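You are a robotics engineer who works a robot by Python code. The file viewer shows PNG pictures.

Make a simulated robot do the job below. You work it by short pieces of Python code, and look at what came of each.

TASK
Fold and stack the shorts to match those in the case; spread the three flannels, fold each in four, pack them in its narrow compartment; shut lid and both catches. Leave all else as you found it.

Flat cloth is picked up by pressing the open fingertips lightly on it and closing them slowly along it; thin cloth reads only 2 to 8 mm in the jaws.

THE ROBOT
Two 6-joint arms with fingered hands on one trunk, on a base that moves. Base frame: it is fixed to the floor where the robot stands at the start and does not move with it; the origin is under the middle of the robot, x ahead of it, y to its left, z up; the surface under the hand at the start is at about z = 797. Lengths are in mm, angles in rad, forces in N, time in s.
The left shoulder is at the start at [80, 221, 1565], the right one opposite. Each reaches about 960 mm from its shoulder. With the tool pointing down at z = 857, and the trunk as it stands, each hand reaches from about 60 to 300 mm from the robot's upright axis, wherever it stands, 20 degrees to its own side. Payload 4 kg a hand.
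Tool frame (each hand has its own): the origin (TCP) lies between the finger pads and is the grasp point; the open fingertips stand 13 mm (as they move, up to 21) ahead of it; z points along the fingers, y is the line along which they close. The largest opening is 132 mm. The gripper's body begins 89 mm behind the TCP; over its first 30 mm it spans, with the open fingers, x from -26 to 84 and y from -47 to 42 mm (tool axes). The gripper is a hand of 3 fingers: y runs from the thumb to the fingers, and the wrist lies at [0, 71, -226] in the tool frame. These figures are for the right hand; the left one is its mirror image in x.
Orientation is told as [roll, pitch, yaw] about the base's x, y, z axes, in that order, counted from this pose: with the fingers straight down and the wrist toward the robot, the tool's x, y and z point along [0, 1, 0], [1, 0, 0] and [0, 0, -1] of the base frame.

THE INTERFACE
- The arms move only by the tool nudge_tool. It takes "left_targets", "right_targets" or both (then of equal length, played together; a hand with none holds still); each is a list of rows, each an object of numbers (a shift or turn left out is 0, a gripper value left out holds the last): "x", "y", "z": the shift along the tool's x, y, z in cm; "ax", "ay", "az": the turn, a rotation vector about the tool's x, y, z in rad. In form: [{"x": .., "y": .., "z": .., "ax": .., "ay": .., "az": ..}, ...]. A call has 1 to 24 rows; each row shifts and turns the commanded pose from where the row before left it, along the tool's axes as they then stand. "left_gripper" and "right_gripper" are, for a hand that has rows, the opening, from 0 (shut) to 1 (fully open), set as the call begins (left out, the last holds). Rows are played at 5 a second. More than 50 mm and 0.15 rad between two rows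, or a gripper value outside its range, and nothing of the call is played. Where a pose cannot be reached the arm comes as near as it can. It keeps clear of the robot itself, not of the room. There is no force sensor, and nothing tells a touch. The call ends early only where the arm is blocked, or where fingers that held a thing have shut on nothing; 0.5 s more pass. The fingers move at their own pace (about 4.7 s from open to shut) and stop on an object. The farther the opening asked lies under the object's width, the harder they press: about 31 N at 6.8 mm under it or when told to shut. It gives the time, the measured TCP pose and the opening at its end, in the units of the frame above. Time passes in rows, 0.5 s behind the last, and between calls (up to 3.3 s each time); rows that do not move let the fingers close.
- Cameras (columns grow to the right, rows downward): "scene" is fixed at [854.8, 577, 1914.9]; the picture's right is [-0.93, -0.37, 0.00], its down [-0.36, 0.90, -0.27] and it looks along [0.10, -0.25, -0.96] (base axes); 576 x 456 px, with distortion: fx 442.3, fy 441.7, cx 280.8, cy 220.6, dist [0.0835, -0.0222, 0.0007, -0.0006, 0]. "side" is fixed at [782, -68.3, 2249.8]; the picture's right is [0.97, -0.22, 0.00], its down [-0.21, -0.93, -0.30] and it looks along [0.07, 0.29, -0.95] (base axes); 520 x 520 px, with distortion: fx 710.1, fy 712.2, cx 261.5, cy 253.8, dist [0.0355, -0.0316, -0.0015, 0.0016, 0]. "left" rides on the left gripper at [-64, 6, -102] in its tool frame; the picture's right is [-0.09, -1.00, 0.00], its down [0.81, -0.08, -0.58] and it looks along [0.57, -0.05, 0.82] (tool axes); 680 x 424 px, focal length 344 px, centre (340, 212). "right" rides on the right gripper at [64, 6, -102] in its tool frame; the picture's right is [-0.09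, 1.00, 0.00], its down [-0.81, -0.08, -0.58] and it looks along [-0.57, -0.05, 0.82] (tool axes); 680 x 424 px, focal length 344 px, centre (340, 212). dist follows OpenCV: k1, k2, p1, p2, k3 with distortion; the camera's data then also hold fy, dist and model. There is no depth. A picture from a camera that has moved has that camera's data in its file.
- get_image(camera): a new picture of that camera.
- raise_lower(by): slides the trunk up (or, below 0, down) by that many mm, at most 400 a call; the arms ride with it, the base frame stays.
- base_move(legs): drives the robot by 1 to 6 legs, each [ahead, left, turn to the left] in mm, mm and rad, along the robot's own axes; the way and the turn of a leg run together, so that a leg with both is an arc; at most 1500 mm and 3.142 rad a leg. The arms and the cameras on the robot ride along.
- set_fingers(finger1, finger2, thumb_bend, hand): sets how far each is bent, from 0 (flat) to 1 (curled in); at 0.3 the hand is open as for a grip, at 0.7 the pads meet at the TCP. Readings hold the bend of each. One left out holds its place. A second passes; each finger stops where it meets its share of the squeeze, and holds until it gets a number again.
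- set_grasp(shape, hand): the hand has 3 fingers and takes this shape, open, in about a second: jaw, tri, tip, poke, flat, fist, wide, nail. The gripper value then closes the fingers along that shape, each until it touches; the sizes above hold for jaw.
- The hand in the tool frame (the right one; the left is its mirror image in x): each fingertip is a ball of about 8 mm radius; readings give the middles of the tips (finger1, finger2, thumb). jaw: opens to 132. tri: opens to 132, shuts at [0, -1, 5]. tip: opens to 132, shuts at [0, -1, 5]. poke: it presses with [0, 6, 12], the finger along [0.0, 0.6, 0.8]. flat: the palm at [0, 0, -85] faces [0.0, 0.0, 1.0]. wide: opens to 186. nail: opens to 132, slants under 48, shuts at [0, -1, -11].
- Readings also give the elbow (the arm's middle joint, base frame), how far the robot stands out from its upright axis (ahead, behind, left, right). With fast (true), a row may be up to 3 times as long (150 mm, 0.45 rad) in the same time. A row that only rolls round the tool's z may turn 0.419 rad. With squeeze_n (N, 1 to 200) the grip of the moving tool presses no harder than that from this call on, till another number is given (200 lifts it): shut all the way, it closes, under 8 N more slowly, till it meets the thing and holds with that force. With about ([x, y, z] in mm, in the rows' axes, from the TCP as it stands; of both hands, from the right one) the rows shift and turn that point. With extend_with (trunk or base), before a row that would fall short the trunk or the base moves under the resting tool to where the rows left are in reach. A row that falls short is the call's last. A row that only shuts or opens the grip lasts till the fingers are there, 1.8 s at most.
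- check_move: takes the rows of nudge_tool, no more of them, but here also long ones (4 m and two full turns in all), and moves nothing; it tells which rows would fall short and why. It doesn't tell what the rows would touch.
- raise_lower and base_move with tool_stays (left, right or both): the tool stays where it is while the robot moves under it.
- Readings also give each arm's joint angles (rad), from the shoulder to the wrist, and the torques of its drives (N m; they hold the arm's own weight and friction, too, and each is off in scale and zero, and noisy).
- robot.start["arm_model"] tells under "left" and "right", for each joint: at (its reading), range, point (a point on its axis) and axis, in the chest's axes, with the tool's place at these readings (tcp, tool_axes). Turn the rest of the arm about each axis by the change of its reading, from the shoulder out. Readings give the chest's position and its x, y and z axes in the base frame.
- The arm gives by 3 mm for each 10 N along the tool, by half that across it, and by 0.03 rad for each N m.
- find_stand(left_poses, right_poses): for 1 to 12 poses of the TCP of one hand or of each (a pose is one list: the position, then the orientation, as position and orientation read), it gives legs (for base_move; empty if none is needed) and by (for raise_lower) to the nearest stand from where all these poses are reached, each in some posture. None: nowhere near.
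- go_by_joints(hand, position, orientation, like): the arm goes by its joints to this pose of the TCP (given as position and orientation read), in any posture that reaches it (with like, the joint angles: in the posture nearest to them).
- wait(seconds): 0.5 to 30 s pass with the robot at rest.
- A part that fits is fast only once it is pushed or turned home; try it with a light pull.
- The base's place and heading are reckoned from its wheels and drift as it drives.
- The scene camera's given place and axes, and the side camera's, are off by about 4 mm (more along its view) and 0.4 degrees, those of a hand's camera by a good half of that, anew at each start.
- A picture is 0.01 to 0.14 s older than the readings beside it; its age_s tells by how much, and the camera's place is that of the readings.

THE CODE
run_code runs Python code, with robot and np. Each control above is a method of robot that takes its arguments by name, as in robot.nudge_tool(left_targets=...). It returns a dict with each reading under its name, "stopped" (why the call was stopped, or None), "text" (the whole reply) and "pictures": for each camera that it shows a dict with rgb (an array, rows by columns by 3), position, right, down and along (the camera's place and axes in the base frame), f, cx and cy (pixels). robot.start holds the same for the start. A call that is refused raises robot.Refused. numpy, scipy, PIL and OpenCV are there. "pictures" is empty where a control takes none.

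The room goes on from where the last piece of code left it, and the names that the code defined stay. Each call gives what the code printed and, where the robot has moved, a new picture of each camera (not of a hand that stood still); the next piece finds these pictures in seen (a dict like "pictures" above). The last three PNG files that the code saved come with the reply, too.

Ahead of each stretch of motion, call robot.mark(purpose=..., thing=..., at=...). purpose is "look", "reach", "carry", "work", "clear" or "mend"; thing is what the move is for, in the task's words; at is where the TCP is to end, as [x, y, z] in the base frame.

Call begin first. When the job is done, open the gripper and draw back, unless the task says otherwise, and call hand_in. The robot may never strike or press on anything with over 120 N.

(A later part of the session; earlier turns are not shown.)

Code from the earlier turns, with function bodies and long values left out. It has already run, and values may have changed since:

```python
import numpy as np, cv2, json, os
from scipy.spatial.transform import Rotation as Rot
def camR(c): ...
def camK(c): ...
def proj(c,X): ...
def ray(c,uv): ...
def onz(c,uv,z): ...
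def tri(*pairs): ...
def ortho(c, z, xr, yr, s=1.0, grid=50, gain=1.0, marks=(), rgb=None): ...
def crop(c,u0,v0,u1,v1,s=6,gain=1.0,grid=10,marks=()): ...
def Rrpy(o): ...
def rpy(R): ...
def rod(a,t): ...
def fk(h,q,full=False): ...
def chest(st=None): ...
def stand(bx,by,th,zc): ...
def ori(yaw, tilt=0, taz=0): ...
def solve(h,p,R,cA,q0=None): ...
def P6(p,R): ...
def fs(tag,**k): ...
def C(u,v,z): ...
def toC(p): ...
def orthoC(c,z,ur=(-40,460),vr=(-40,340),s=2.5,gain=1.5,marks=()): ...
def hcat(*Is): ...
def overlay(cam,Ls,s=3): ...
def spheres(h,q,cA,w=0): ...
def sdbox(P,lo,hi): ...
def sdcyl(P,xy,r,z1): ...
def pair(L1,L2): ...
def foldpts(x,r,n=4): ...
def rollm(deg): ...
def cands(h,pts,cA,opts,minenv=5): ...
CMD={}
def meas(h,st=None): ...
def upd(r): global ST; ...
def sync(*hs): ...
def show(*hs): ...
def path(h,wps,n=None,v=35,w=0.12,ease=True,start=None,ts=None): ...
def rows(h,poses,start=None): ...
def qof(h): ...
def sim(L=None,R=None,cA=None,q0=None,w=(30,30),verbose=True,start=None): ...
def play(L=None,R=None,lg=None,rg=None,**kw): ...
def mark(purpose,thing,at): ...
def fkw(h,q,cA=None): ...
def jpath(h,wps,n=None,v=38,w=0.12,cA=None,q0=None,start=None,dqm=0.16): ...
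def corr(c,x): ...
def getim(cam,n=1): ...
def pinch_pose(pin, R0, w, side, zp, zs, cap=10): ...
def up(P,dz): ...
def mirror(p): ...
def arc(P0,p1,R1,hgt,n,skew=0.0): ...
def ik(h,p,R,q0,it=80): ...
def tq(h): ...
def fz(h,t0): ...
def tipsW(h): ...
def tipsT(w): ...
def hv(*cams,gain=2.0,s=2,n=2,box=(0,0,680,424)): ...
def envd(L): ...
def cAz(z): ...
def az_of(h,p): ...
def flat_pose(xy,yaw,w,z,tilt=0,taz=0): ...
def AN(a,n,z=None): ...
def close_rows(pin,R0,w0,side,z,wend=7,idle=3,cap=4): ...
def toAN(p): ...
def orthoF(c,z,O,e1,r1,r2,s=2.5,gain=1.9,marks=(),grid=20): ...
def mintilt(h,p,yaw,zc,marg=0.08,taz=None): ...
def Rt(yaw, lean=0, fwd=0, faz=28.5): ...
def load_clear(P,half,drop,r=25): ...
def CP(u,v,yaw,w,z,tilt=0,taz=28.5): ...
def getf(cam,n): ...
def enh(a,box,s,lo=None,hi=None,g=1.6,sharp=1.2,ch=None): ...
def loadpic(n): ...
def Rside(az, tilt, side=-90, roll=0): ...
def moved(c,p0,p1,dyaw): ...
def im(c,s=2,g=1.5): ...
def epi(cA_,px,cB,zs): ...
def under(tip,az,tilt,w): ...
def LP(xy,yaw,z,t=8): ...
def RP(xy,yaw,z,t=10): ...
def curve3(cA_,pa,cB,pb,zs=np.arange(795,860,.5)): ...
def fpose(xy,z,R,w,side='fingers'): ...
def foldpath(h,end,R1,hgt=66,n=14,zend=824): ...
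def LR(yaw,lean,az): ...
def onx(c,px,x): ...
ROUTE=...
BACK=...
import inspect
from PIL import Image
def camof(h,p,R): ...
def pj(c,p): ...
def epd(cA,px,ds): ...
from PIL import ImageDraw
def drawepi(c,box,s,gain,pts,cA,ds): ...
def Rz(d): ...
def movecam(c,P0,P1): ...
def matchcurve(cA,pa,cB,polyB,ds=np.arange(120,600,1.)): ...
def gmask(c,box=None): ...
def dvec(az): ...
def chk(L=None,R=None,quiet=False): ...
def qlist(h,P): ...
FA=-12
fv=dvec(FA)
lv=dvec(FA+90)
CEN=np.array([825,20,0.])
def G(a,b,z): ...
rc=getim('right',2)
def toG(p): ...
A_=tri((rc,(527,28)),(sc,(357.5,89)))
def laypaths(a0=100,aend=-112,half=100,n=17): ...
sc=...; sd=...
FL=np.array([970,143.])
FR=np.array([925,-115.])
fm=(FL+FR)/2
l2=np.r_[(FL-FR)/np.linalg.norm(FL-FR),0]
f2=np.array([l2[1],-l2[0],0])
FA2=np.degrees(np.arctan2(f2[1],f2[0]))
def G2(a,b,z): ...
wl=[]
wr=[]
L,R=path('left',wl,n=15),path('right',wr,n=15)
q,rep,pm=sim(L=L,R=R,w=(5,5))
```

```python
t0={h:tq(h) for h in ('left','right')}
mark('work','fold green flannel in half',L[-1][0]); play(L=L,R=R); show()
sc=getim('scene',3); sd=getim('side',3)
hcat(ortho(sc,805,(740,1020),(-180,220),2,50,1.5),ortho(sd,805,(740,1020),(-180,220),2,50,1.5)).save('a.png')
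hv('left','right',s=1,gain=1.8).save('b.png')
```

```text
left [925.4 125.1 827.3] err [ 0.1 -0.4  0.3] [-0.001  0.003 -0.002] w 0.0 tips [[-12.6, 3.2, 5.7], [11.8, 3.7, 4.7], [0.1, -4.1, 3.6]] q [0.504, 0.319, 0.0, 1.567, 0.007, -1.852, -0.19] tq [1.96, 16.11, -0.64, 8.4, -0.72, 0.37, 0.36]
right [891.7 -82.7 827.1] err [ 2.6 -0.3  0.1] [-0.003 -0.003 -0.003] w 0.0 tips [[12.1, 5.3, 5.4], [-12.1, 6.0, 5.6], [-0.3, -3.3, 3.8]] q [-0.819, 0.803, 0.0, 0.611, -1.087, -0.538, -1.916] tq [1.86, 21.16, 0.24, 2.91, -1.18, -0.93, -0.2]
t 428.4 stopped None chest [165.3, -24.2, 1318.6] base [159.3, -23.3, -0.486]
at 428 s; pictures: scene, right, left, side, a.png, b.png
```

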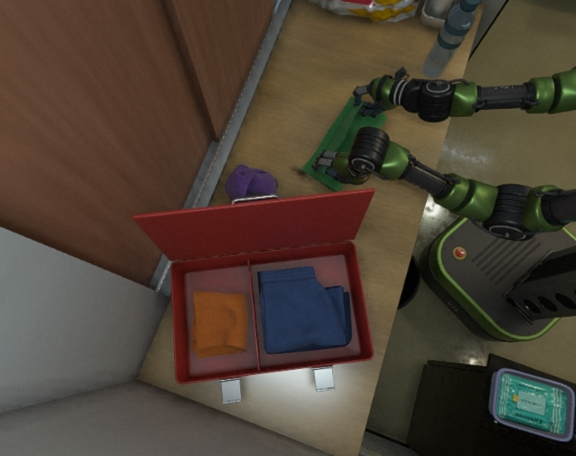

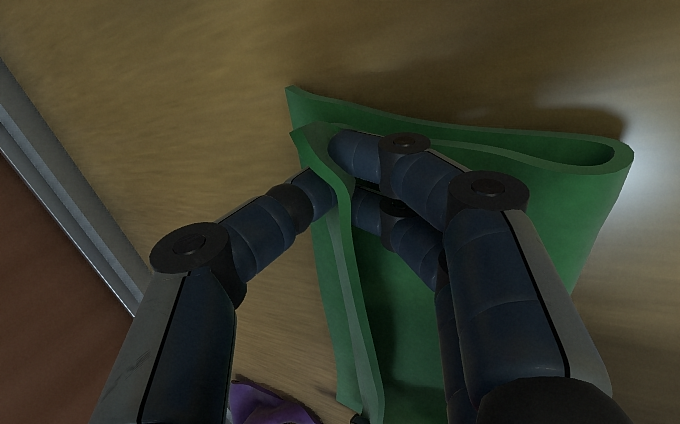

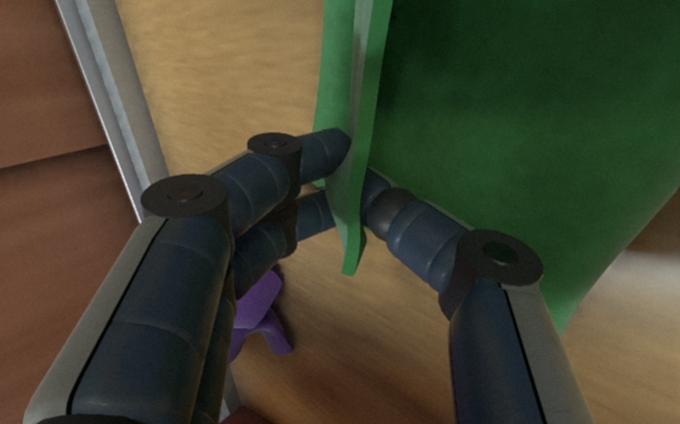

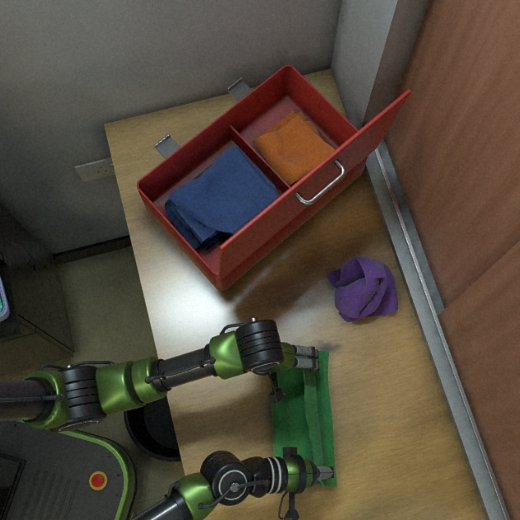

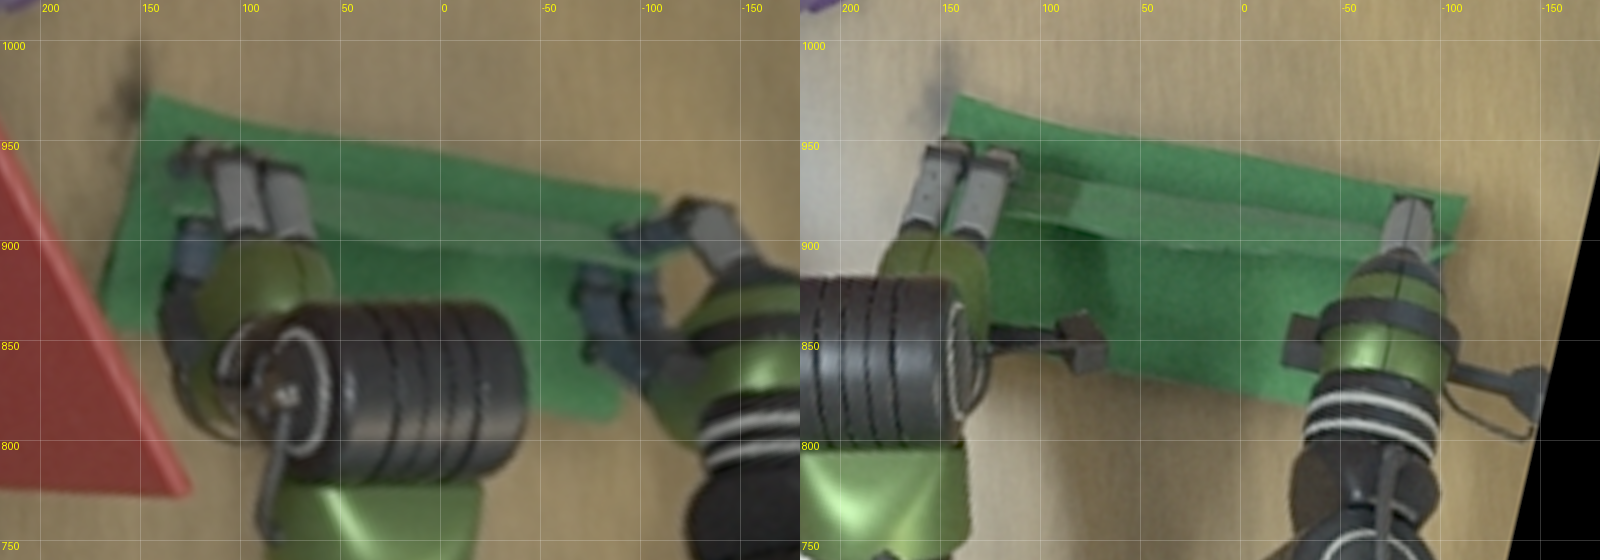

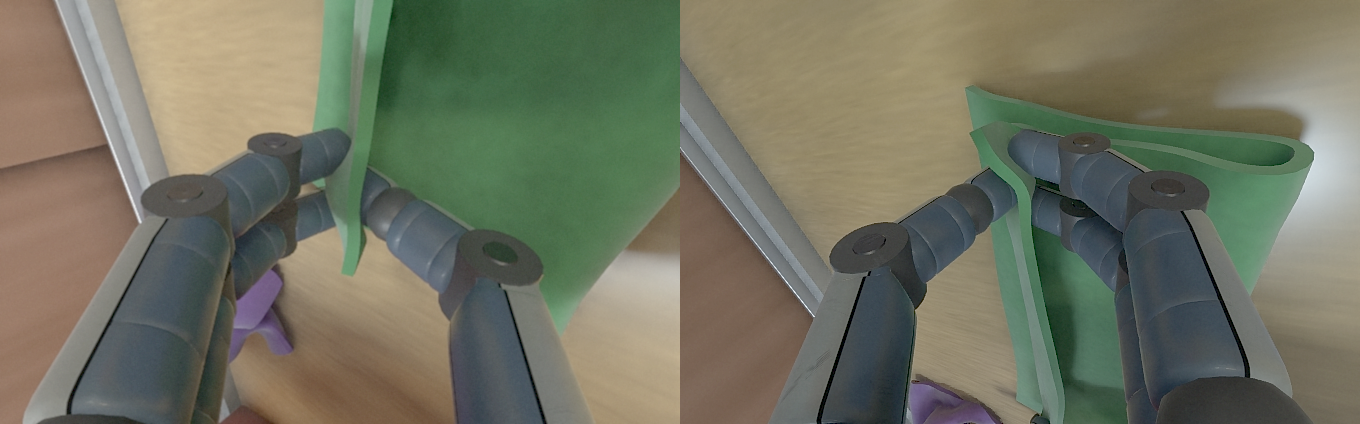

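```python
rc=getim('right',2)
def onplane(c,px,p0,nrm):
    P=epd(c,px,[0,1]); d=P[1]-P[0]; t=((p0-P[0])@nrm)/(d@nrm); return P[0]+d*t
crop(rc,270,60,660,220,4,gain=2,grid=20).save('a.png')
for nm,px,z in [('corner',(287,88),801),('spine',(633,156),808)]:
    P=onz(rc,px,z); d=P-np.r_[fm,0]; print(nm,P.round(),round(d@f2),round(d@l2))
```

```text
corner [ 922. -115.  801.] -3 -132
spine [811. -85. 808.] -117 -121
at 428 s; pictures: a.png
```

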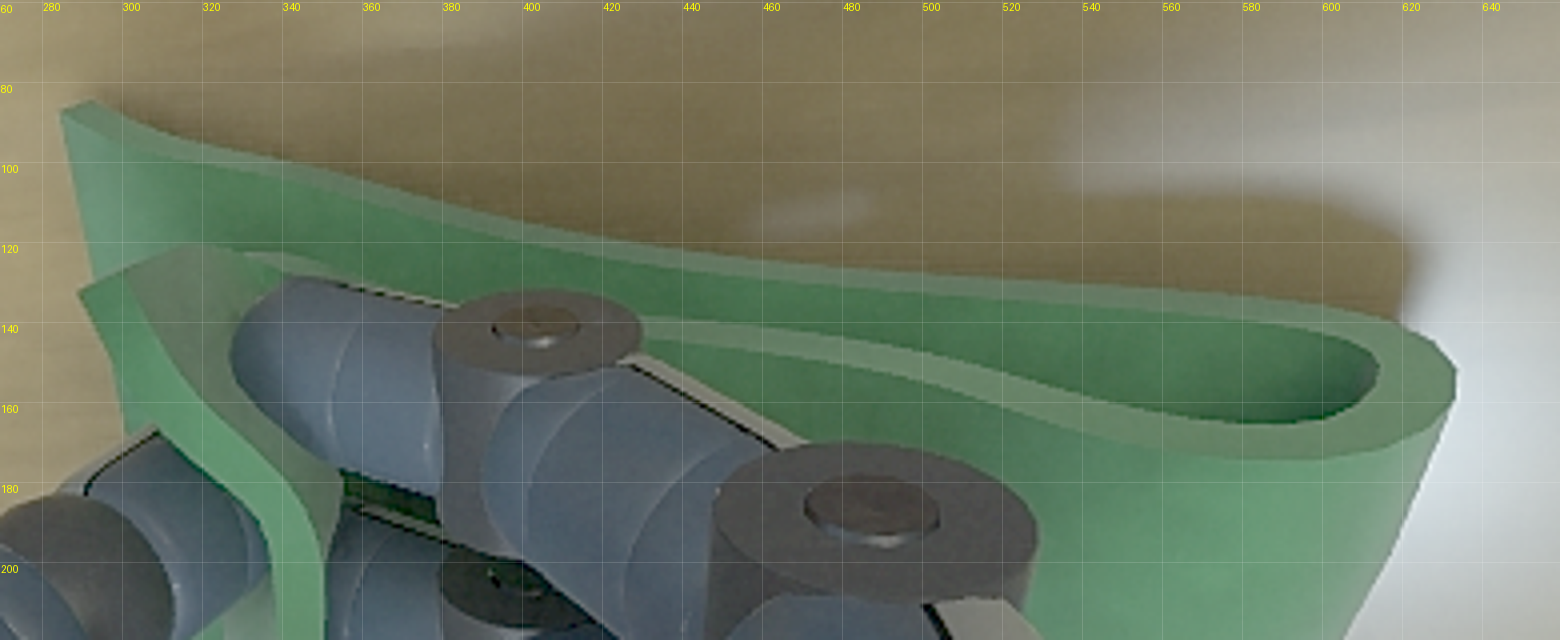

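```python
def relpath(h,side,Rend,fw,wend=40,lift=50,fvec=None,inw=0):
    p0,R0=CMD[h]; k=[2] if side=='thumb' else [0,1]
    tip=lambda p,Rm,w:(p+tipsT(w)@Rm.T)[k].mean(0)
    T0=tip(p0,R0,2); rv=Rot.from_matrix(Rend@R0.T).as_rotvec(); out=[]
    ws=[5,12,19,26,33,wend,wend,wend,wend,wend]; fs=[0,0,.03,.1,.25,.5,.8,1.0,1.1,1.1]; zs=[0,1,1.5,2,2,2,4,12,32,lift]; rs=[0,0,.1,.25,.45,.65,.85,1,1,1]
    for w_,f_,z_,r_ in zip(ws,fs,zs,rs):
        Rm=Rot.from_rotvec(rv*r_).as_matrix()@R0; T=T0+fvec*fw*f_+[0,0,z_]
        out.append((T-(tipsT(w_)@Rm.T)[k].mean(0),Rm))
    return out
L=relpath('left','thumb',LR(FA2,46,FA2),24,fvec=f2,lift=55); R=relpath('right','fingers',LR(170,42,FA2),22,fvec=f2,lift=55)
q,rep,pm=sim(L=L,R=R,w=(40,40)); print([p.round().tolist() for p,_ in R]); ok=chk(L,R)
```

```text
left n 10 {'err': 0.0, 'marg': 0.096, 'env': (78, 'table', 0), 'dq': 0.059, 'step': 23.0, 'rot': 0.014, 'sing': 1.798} q [ 0.5   0.43  1.59  0.02 -1.91 -0.18]
right n 10 {'err': 0.0, 'marg': 0.43, 'env': (95, 'table', 0), 'dq': 0.194, 'step': 23.0, 'rot': 0.049, 'sing': 0.492} q [-0.82  0.77  0.74 -1.39 -0.51 -1.7 ]
arm gap (76, 4)
[[890.0, -83.0, 828.0], [893.0, -83.0, 830.0], [897.0, -84.0, 833.0], [901.0, -84.0, 836.0], [906.0, -85.0, 838.0], [913.0, -87.0, 841.0], [919.0, -88.0, 844.0], [922.0, -88.0, 853.0], [924.0, -89.0, 873.0], [924.0, -89.0, 896.0]]
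at 428 s; pictures: scene, side
```

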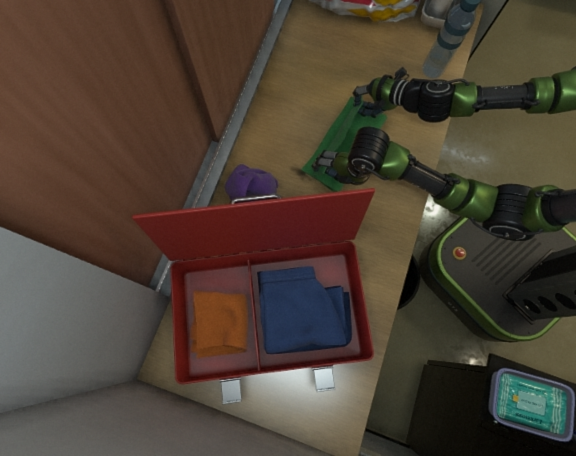

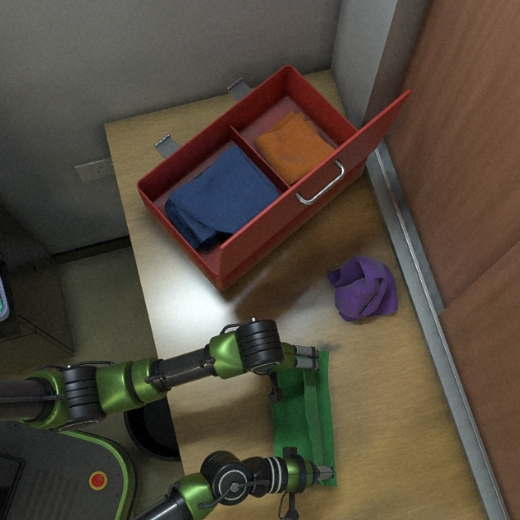

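```python
mark('clear','green flannel',L[-1][0]); play(L=[CMD['left']]+L,R=[CMD['right']]+R,lg=40,rg=40); show()
sc=getim('scene',3); sd=getim('side',3)
hcat(ortho(sc,805,(740,1020),(-180,220),2,50,1.5),ortho(sd,805,(740,1020),(-180,220),2,50,1.5)).save('a.png')
hv('left','right',s=1,gain=1.8).save('b.png')
```

```text
left [963.2 119.5 895.2] err [-0.5  0.7 -0.8] [-0.002  0.004  0.001] w 39.2 tips [[-12.4, 28.2, 3.9], [10.6, 27.5, 5.0], [-0.1, -28.7, 4.4]] q [0.497, 0.422, 0.0, 1.593, 0.021, -1.913, -0.173] tq [-0.05, 16.91, -0.67, 8.39, 0.32, 0.47, -0.07]
right [925.  -90.  895.7] err [ 0.6 -1.4 -0.1] [-0.007 -0.001  0.002] w 38.5 tips [[11.8, 27.7, 5.3], [-11.6, 27.9, 5.5], [0.5, -29.4, 4.0]] q [-0.817, 0.764, 0.0, 0.752, -1.391, -0.504, -1.707] tq [-0.46, 22.29, -0.53, 3.22, -0.61, 0.01, 0.15]
t 432.8 stopped None chest [165.4, -24.2, 1318.6] base [159.3, -23.3, -0.486]
at 433 s; pictures: scene, right, left, side, a.png, b.png
```

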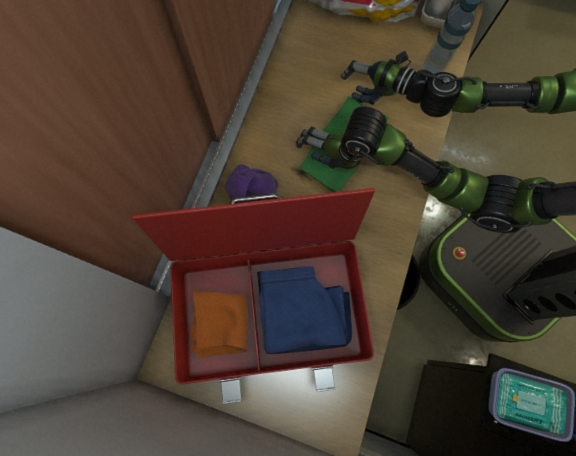

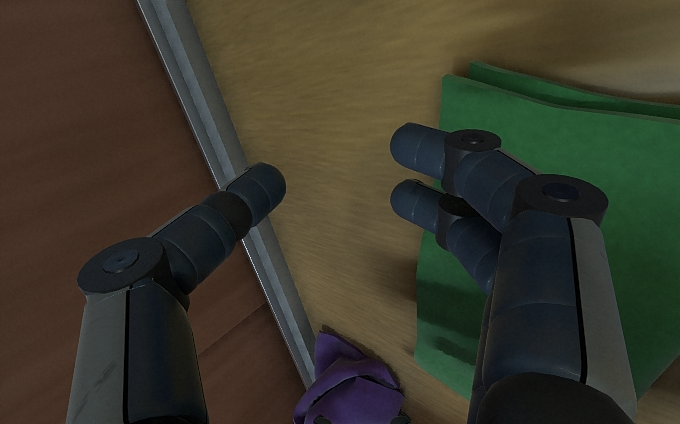

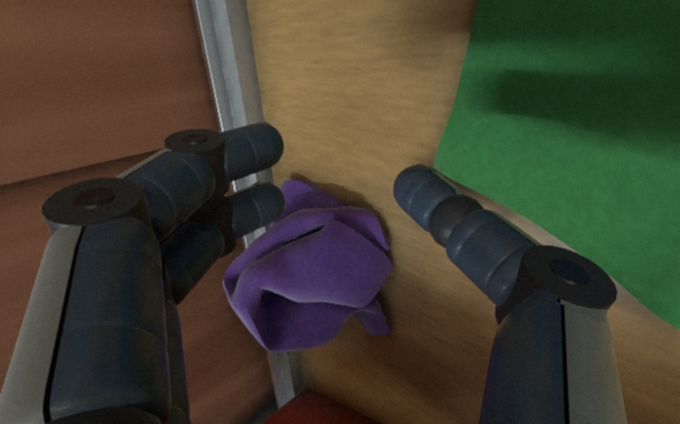

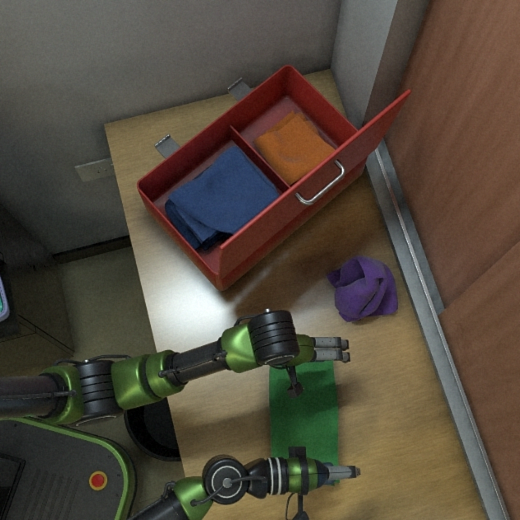

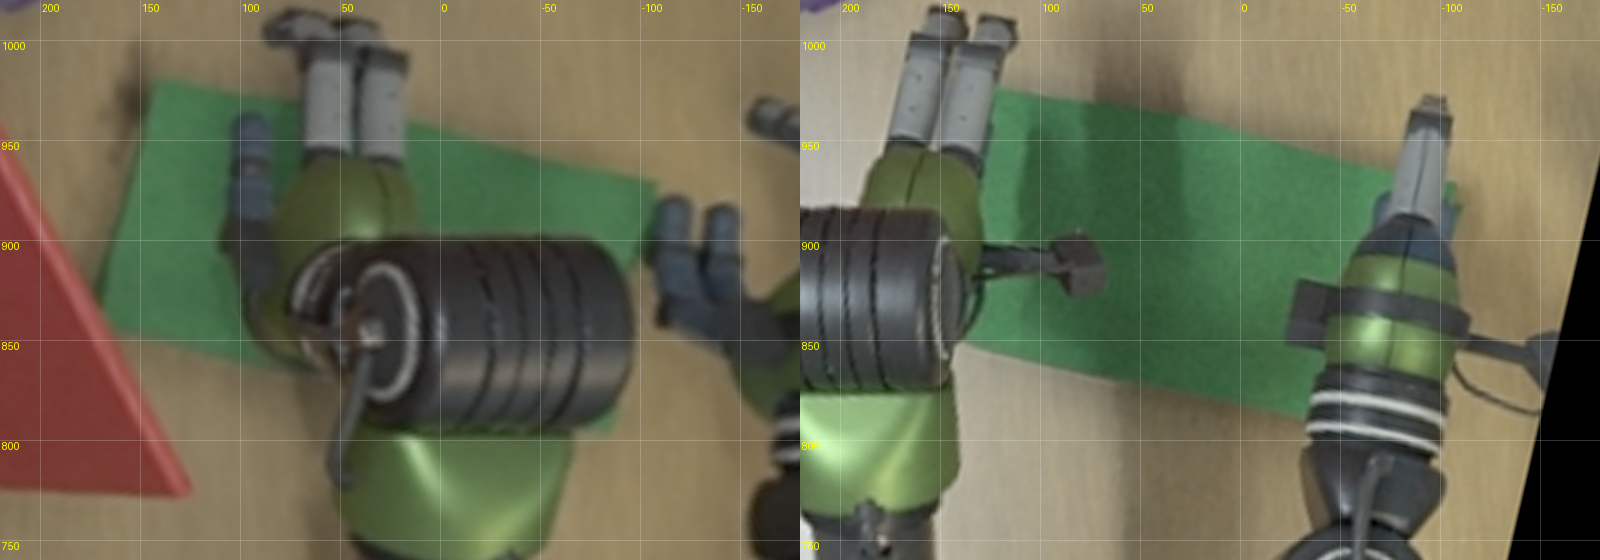

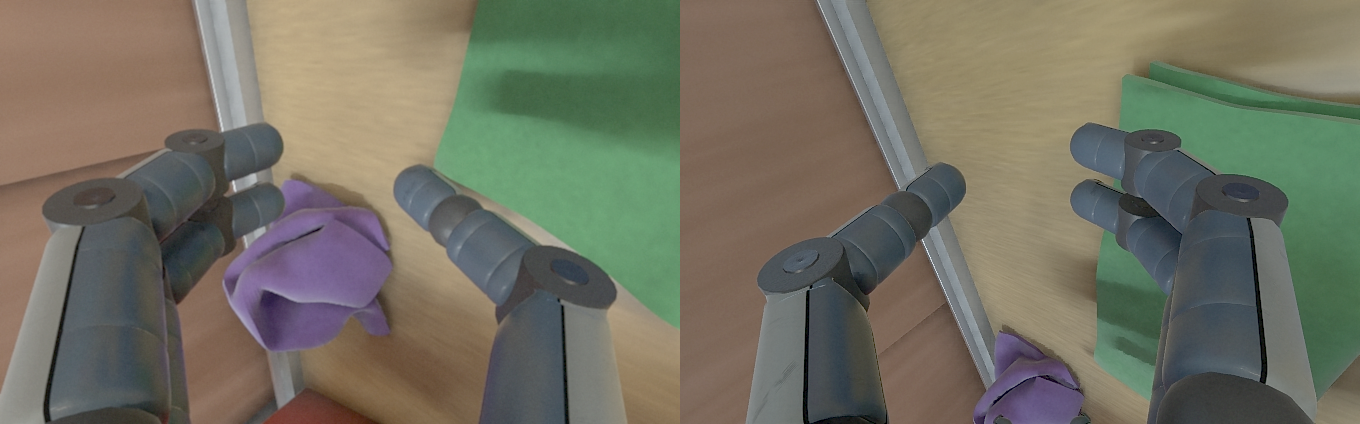

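```python
cA=chest()
SC=np.array([892,29.5,0]); SY=78.5
for dz in (0,40,80):
    cB=(cA[0]+[0,0,dz],cA[1])
    for z in (812,860,940):
        row=[]
        for fwd in (0,5,10,20,30):
            q,e,mg=solve('left',[SC[0],SC[1],z],LR(SY,fwd,SY-90),cB,[0.4,0.4,1.5,0.5,-1.8,1.5]); row.append(f'{mg:.2f}' if e<1e-3 else ' -- ')
        print(dz,z,row)
print([ (p.round().tolist()) for p,_ in ROUTE]); print([(toC(p).round().tolist()) for p,_ in BACK])
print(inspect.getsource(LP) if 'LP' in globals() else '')
for yaw in (199,203,206,208.5):
    row=[]
    for u,z,l in [(348,985,31),(385,965,37),(376,945,36),(348,905,29),(322,865,24),(300,880,15)]:
        q,e,mg=solve('left',C(u,130,z),LR(yaw,l,28.5),cA,[1.1,1.2,0.6,0,-1,2.6]); row.append(f'{mg:.2f}/{q[5]:.2f}' if e<1e-3 else ' -- ')
    print(yaw,row)
```

```text
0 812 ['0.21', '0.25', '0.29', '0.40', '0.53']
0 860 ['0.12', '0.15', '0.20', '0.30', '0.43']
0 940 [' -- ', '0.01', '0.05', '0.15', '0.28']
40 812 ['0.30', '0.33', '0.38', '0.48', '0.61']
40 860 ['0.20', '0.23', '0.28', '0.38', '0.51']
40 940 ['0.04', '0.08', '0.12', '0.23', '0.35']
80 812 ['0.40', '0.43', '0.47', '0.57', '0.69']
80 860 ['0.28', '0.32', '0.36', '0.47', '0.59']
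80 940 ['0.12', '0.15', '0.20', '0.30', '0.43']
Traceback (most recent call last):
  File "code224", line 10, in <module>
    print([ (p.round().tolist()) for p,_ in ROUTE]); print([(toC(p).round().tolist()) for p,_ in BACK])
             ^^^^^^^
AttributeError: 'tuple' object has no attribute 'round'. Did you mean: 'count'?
at 433 s; pictures: none, as the robot has not moved
```

```python
print([ np.round(p).tolist() for p,_ in ROUTE]); print([np.round(toC(np.array(p))).tolist() for p,_ in BACK])
for yaw in (199,203,206,208.5):
    row=[]
    for u,z,l in [(348,985,31),(385,965,37),(376,945,36),(348,905,29),(322,865,24),(300,880,15)]:
        q,e,mg=solve('left',C(u,130,z),LR(yaw,l,28.5),cA,[1.1,1.2,0.6,0,-1,2.6]); row.append(f'{mg:.2f}/{q[5]:.2f}' if e<1e-3 else ' -- ')
    print(yaw,row)
def orthoC(c,z,ur=(230,430),vr=(-10,270),s=3,gain=1.6):
    import cv2
    us=np.arange(ur[0],ur[1],1/s); vs=np.arange(vr[1],vr[0],-1/s); U,V=np.meshgrid(us,vs)
    o=C(0,0,z); eu=C(1,0,z)-o; ev=C(0,1,z)-o; P=o+U[...,None]*eu+V[...,None]*ev
    uv=np.array(proj(c,P.reshape(-1,3))).reshape(U.shape+(2,)).astype(np.float32)
    a=cv2.remap(c['rgb'].astype(np.float32),uv[...,0],uv[...,1],cv2.INTER_CUBIC); a=255*(a.clip(0,255)/255)**(1/gain)
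    I=Image.fromarray(a.astype(np.uint8)); d=ImageDraw.Draw(I,'RGBA')
    for u in range(-(-ur[0]//25)*25,ur[1],25): x=(u-ur[0])*s; d.line([(x,0),(x,I.size[1])],fill=(255,255,255,40)); d.text((x+1,1),str(u),fill='yellow')
    for v in range(-(-vr[0]//25)*25,vr[1],25): y=(vr[1]-v)*s; d.line([(0,y),(I.size[0],y)],fill=(255,255,255,40)); d.text((1,y+1),str(v),fill='yellow')
    return I
hcat(orthoC(sc,825),orthoC(sd,825)).save('a.png')
```

```text
[[835, 50, 1000], [736.0, 218.0, 1010.0], [707.0, 293.0, 1030.0], [691.0, 370.0, 1072.0], [723.0, 427.0, 1087.0], [855.0, 498.0, 1062.0], [969.0, 560.0, 1030.0], [1017.0, 587.0, 982.0]]
[[100.0, 130.0, 995.0], [-10.0, 120.0, 990.0], [-68.0, 70.0, 982.0], [-88.0, 0.0, 975.0], [-85.0, -75.0, 965.0]]
199 ['0.38/2.62', '0.52/2.20', '0.54/2.20', '0.57/2.40', '0.54/2.47', '0.34/2.67']
203 ['0.26/2.75', '0.53/2.38', '0.55/2.38', '0.44/2.56', '0.38/2.62', '0.22/2.79']
206 ['0.16/2.85', '0.46/2.54', '0.47/2.53', '0.31/2.70', '0.26/2.74', '0.13/2.88']
208.5 ['0.07/2.93', '0.32/2.68', '0.32/2.68', '0.19/2.81', '0.15/2.85', '0.05/2.95']
at 433 s; pictures: a.png
```

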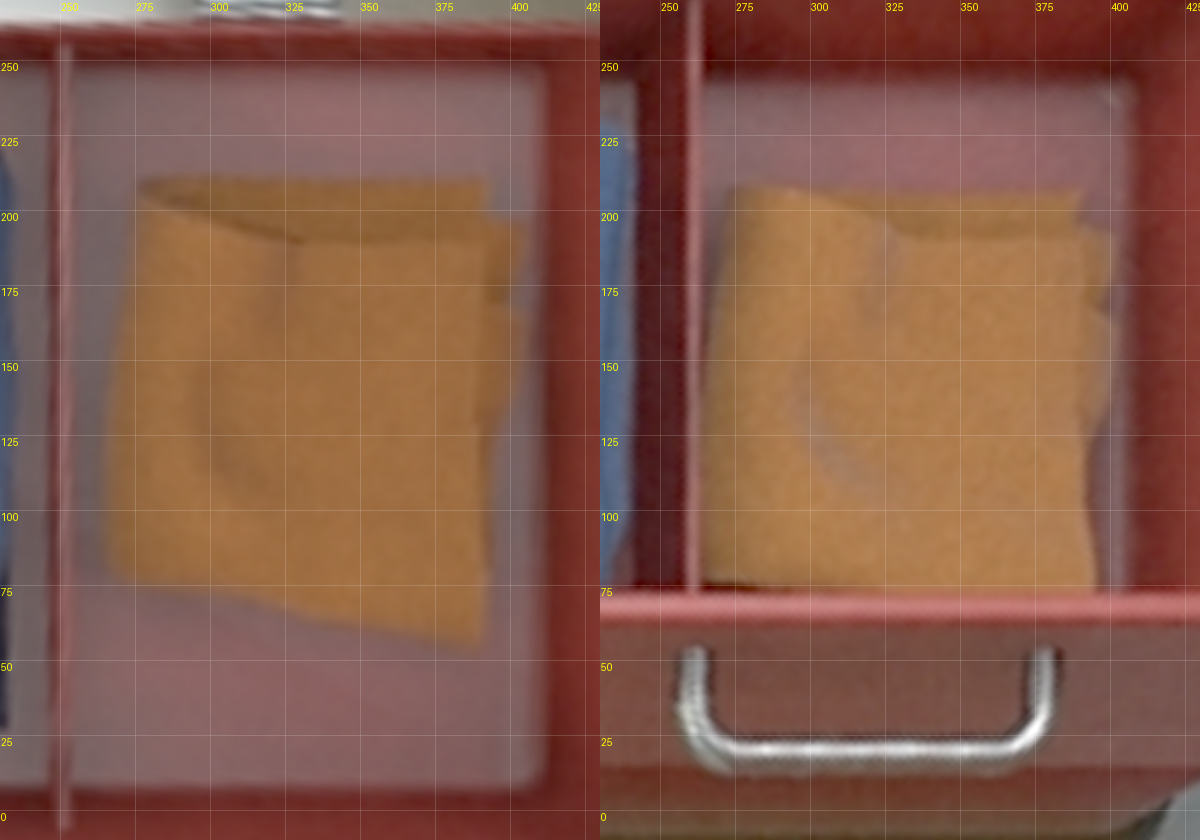

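```python
PUR={'l0':getim('left',3),'r0':getim('right',3)}
hcat(crop(PUR['l0'],210,165,410,365,4,gain=1.8,grid=20),crop(PUR['r0'],280,320,420,424,6,gain=2.6,grid=20)).save('a.png')
for nm,c,px in [('farL',PUR['l0'],(435,165)),('farR',PUR['r0'],(444,77)),('farR low',PUR['r0'],(472,64)),('farL',PUR['r0'],(415,357))]: print(nm,onz(c,px,805 if 'low' not in nm else 801).round(1))
sc=getim('scene',3); sd=getim('side',3)
hcat(ortho(sc,807,(780,1000),(-130,200),3,25,1.5),ortho(sd,807,(780,1000),(-130,200),3,25,1.5)).save('b.png')
```

```text
farL [978.2 138.4 805. ]
farR [ 932.9 -108.   805. ]
farR low [ 920.5 -111.9  801. ]
farL [981.3 132.6 805. ]
at 433 s; pictures: a.png, b.png
```

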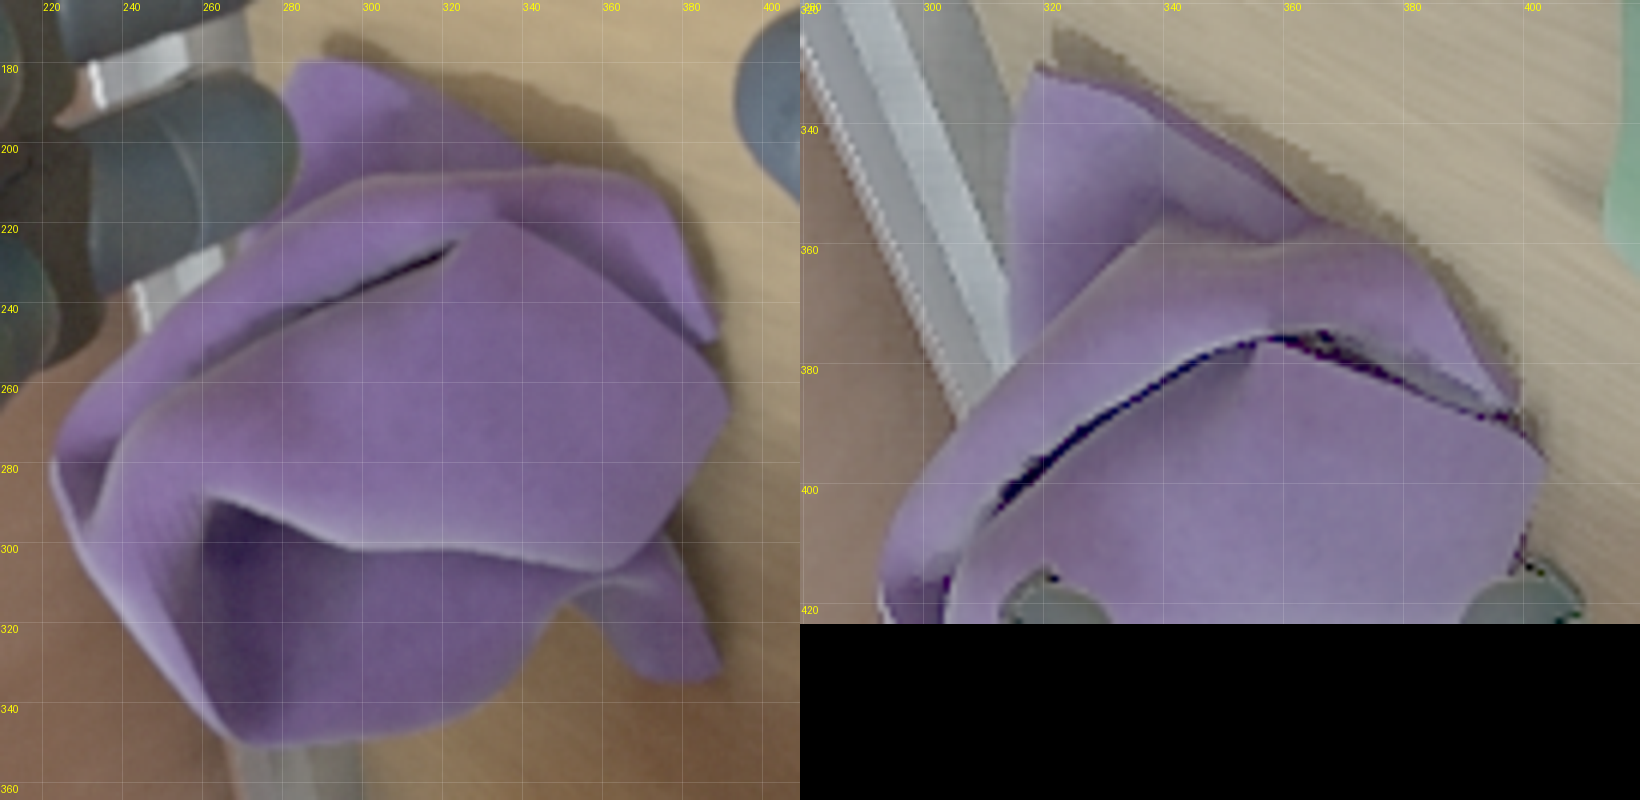

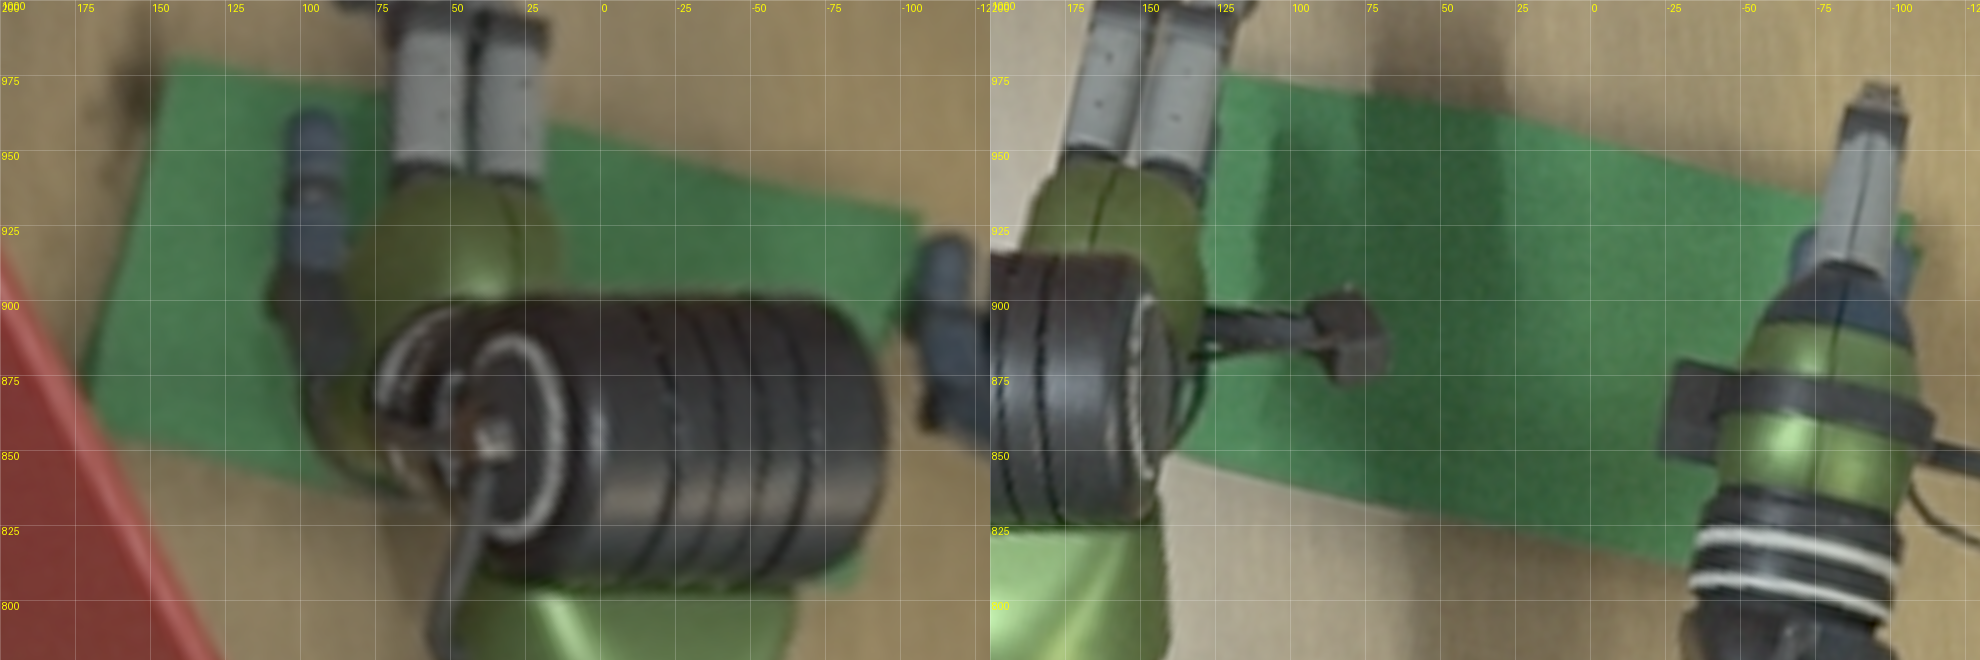

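```python
SC=np.array([887.5,31,0]); SY=78.; ls=dvec(SY); WP=46
pin=SC-ls*(9+WP/2-0.3)
Pp=pinch_pose(pin,ori(SY),WP,'thumb',798.5,798.5,4); print(Pp[0],(Pp[0]+tipsT(WP)@Pp[1].T).round(1))
L=jpath('left',[(np.array([915,65,885.]),LR(42,26,-12)),(Pp[0]+[0,0,32],Pp[1])],n=14)
RW=(np.array([735,-125,1020.]),Rside(42,66,90))
R=jpath('right',[(np.array([840,-135,965.]),LR(158,48,10)),RW],n=13)
q,rep,pm=sim(L=L,R=R,w=(46,40))
if chk(L,R) and rep['left']['rot']<.15 and rep['right']['rot']<.15 and pm[0]>25 and rep['right']['env'][0]>15:
    mark('reach','green flannel middle',Pp[0]); play(L=L,R=R,lg=WP); show()
    lc=getim('left',2); sd=getim('side',3); sc=getim('scene',3)
    T=Pp[0]+tipsT(WP)@Pp[1].T; T[:,2]=805
    hcat(ortho(sc,807,(780,1000),(-130,200),2,25,1.5,marks=T),ortho(lc,805,(780,1000),(-130,200),2,25,1.5,marks=T)).save('b.png')
```

```text
[887.53514301  31.16533488 811.20849636] [[882.3  64.4 806.6]
 [905.8  59.4 806.6]
 [880.9  -0.  806.4]]
jpath: unreachable left [915.  65. 885.] 0.04827689359367522
left n 14 {'err': 0.0, 'marg': 0.0, 'env': (96, 'heapp', 0), 'dq': 0.158, 'step': 15.002, 'rot': 0.145, 'sing': 1.872} q [ 0.42  0.54  1.31  0.7  -1.87  1.64]
right n 13 {'err': 0.0, 'marg': 0.578, 'env': (16, 'bottle', 6), 'dq': 0.183, 'step': 28.235, 'rot': 0.135, 'sing': 0.51} q [-0.6   0.17  1.99 -0.15 -0.91 -1.72]
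arm gap (83, 0)
left [887.3  31.2 842.7] err [-0.2  0.  -0.5] [-0.002  0.001  0.002] w 46.1 tips [[-11.6, 31.0, 5.1], [11.8, 30.1, 5.4], [0.2, -32.8, 3.6]] q [0.419, 0.538, 0.0, 1.309, 0.698, -1.869, 1.637] tq [0.01, 18.6, -0.94, 8.44, 0.79, 0.2, -0.06]
right [ 735.2 -125.9 1019.7] err [ 0.2 -0.9 -0.3] [-0.008 -0.002 -0.004] w 38.5 tips [[11.8, 27.7, 5.3], [-11.6, 27.9, 5.5], [0.5, -29.4, 4.0]] q [-0.604, 0.168, 0.0, 1.99, -0.161, -0.909, -1.717] tq [-0.44, 13.04, 0.38, 3.34, -0.14, 1.18, 0.34]
t 436.9 stopped None chest [164.7, -24.9, 1318.6] base [159.4, -23.3, -0.486]
at 437 s; pictures: scene, right, left, side, b.png
```

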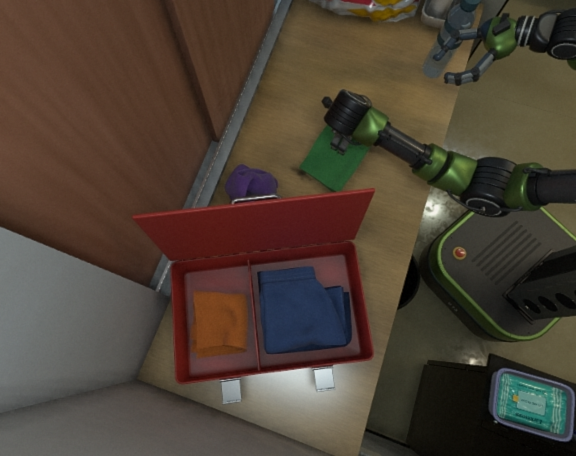

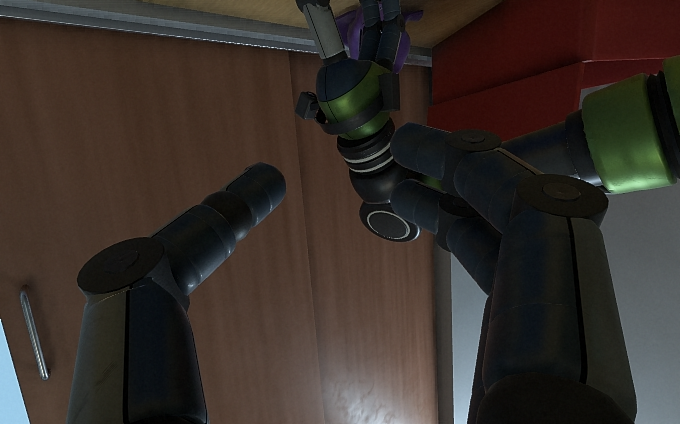

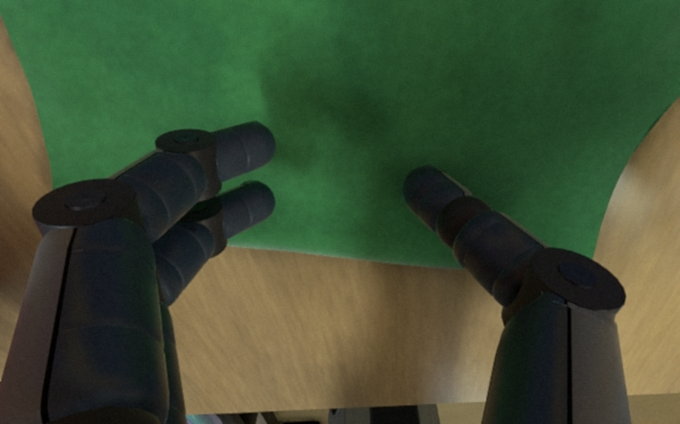

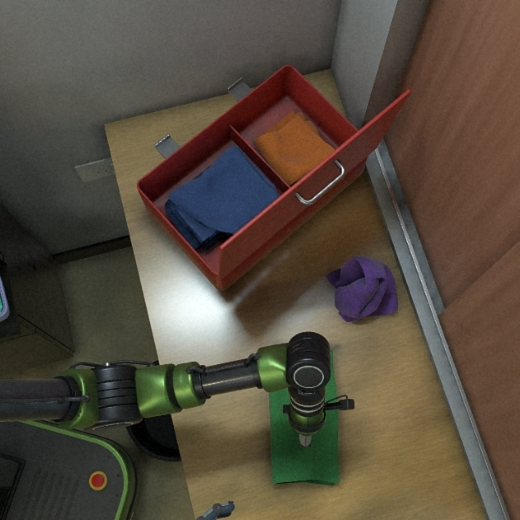

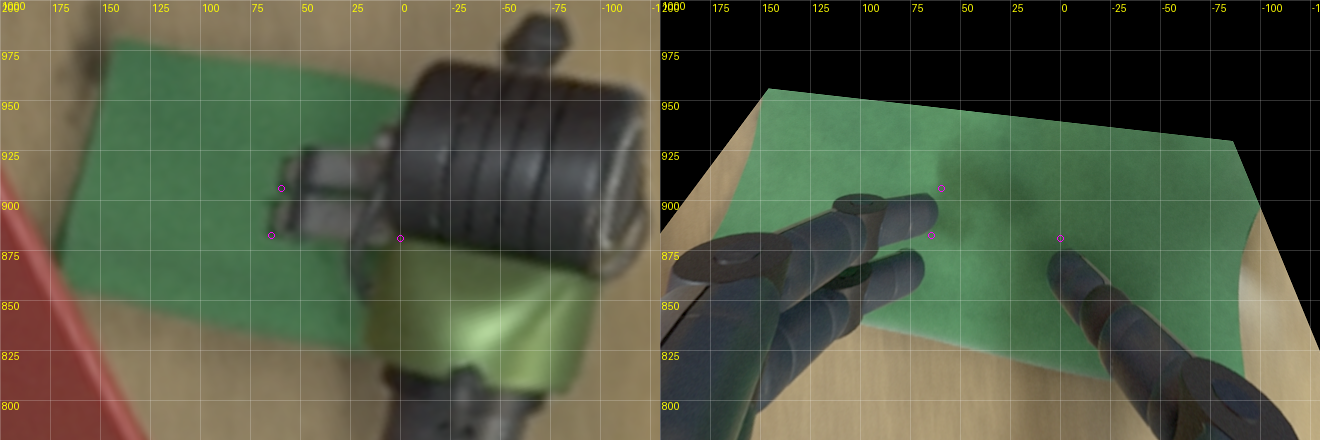

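```python
mark('reach','green flannel middle',Pp[0])
play(L=[up(Pp,18),up(Pp,6),up(Pp,1),Pp])
t0=tq('left')
rowsC=close_rows(pin,ori(SY),WP,'thumb',798.5,wend=12,idle=3)
mark('work','green flannel middle',rowsC[-1][0])
play(L=rowsC,lg=0); show('left')
hv('left',s=2,gain=1.6).save('a.png')
```

```text
left [884.6  14.5 815.2] err [0.6 0.1 4. ] [-0.005  0.003 -0.001] w 7.9 tips [[-11.3, 9.0, 4.1], [11.2, 7.3, 5.1], [0.2, -11.8, 2.7]] q [0.379, 0.525, 0.0, 1.25, 0.658, -1.794, 1.614] tq [-0.12, 13.1, -0.8, 5.8, 0.15, 0.23, -0.06]
t 440.9 stopped None chest [163.3, -25.3, 1318.5] base [159.3, -23.3, -0.486]
at 441 s; pictures: scene, left, side, a.png
```

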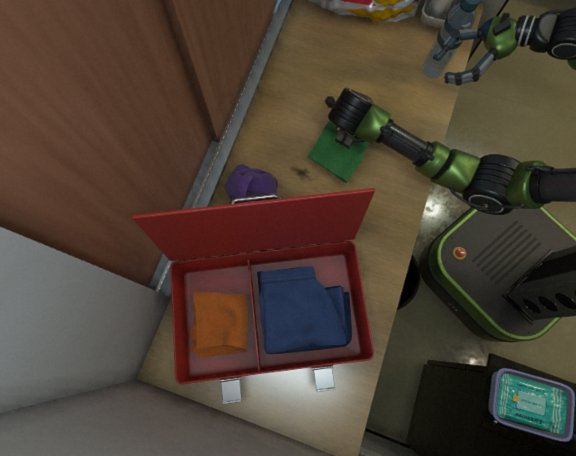

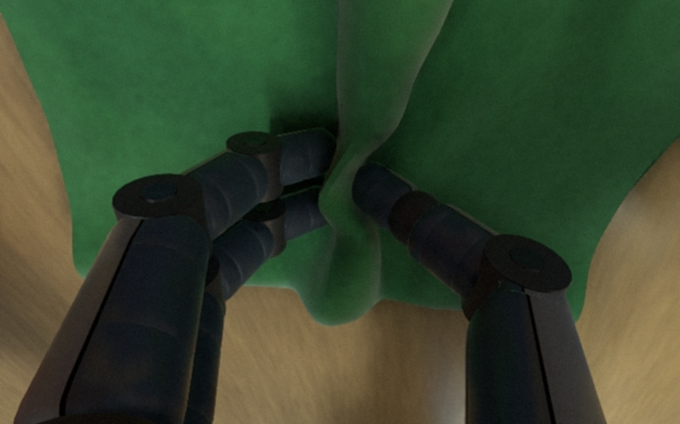

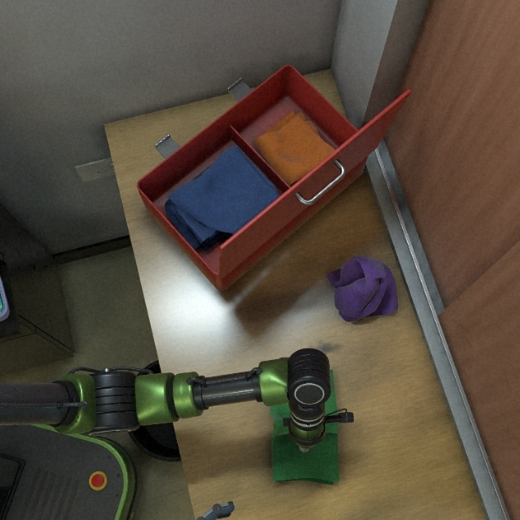

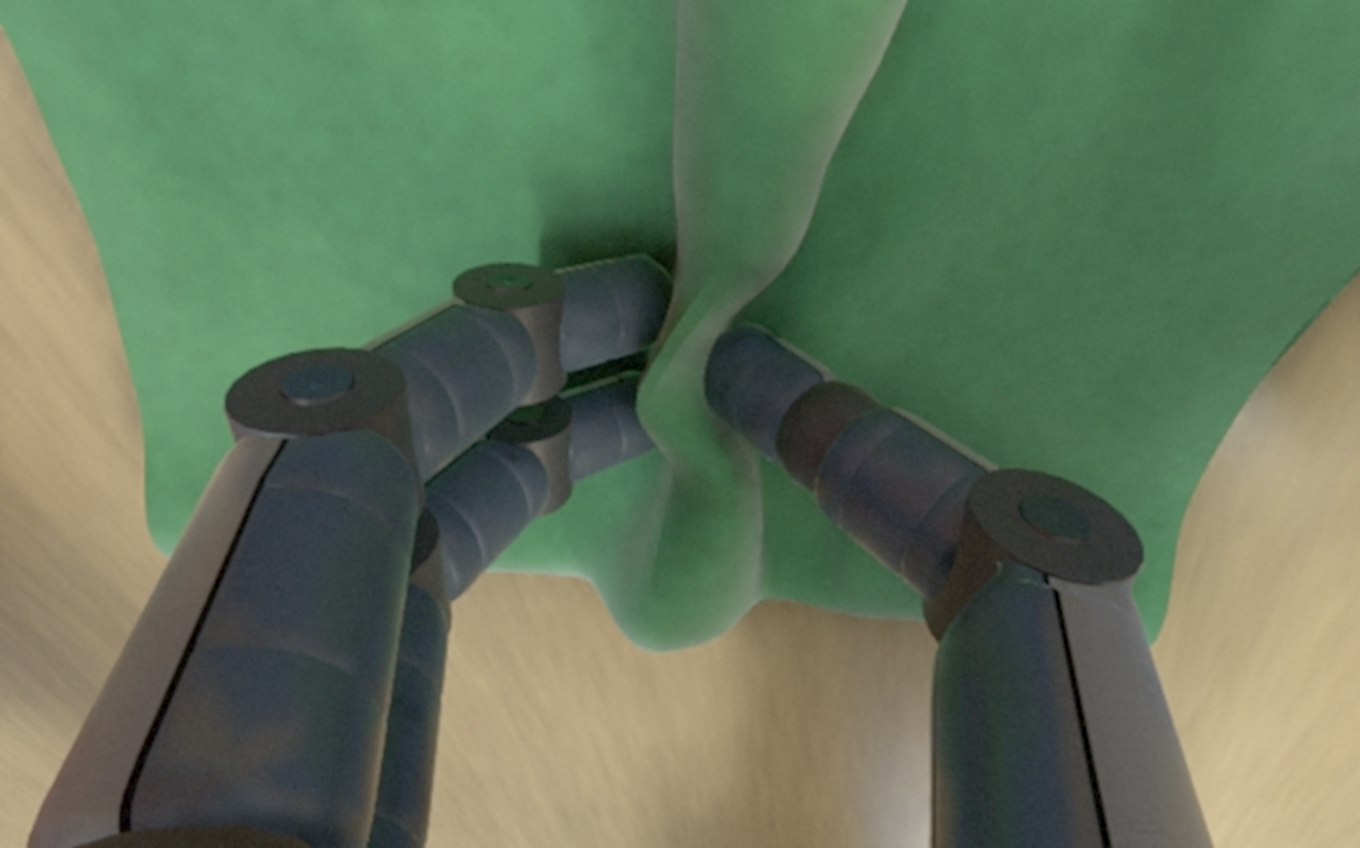

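```python
p0=CMD['left'][0]
L=path('left',[(p0+[0,0,60],LR(80,2,-12)),(np.array([881,17,940.]),LR(97,8,-15)),ROUTE[0]],n=12)
q,rep,pm=sim(L=L,w=(8,40))
if chk(L):
    mark('work','fold green flannel in four',L[-1][0]); play(L=L); show('left')
    rc=getim('right',2); sc=getim('scene',3); sd=getim('side',3)
    hcat(crop(rc,220,0,560,230,3,gain=2.2,grid=20),crop(sc,320,90,420,190,7,gain=1.8,grid=10)).save('a.png')
```

```text
left n 12 {'err': 0.0, 'marg': 0.141, 'env': (106, 'table', 0), 'dq': 0.115, 'step': 29.45, 'rot': 0.112, 'sing': 1.597} q [ 0.46  0.28  2.13  0.56 -1.6   2.54]
arm gap (139, 4)
left [835.1  50.7 999.3] err [ 0.1  0.7 -0.7] [-0.001  0.005  0.004] w 6.8 tips [[-11.9, 7.3, 3.7], [11.2, 7.3, 5.1], [-0.2, -10.8, 2.6]] q [0.463, 0.281, 0.0, 2.14, 0.553, -1.599, 2.545] tq [-0.39, 12.99, -0.73, 7.76, 0.52, 1.01, 0.0]
t 444.0 stopped None chest [164.3, -24.9, 1318.6] base [159.4, -23.3, -0.486]
at 446 s; pictures: scene, left, side, a.png
```

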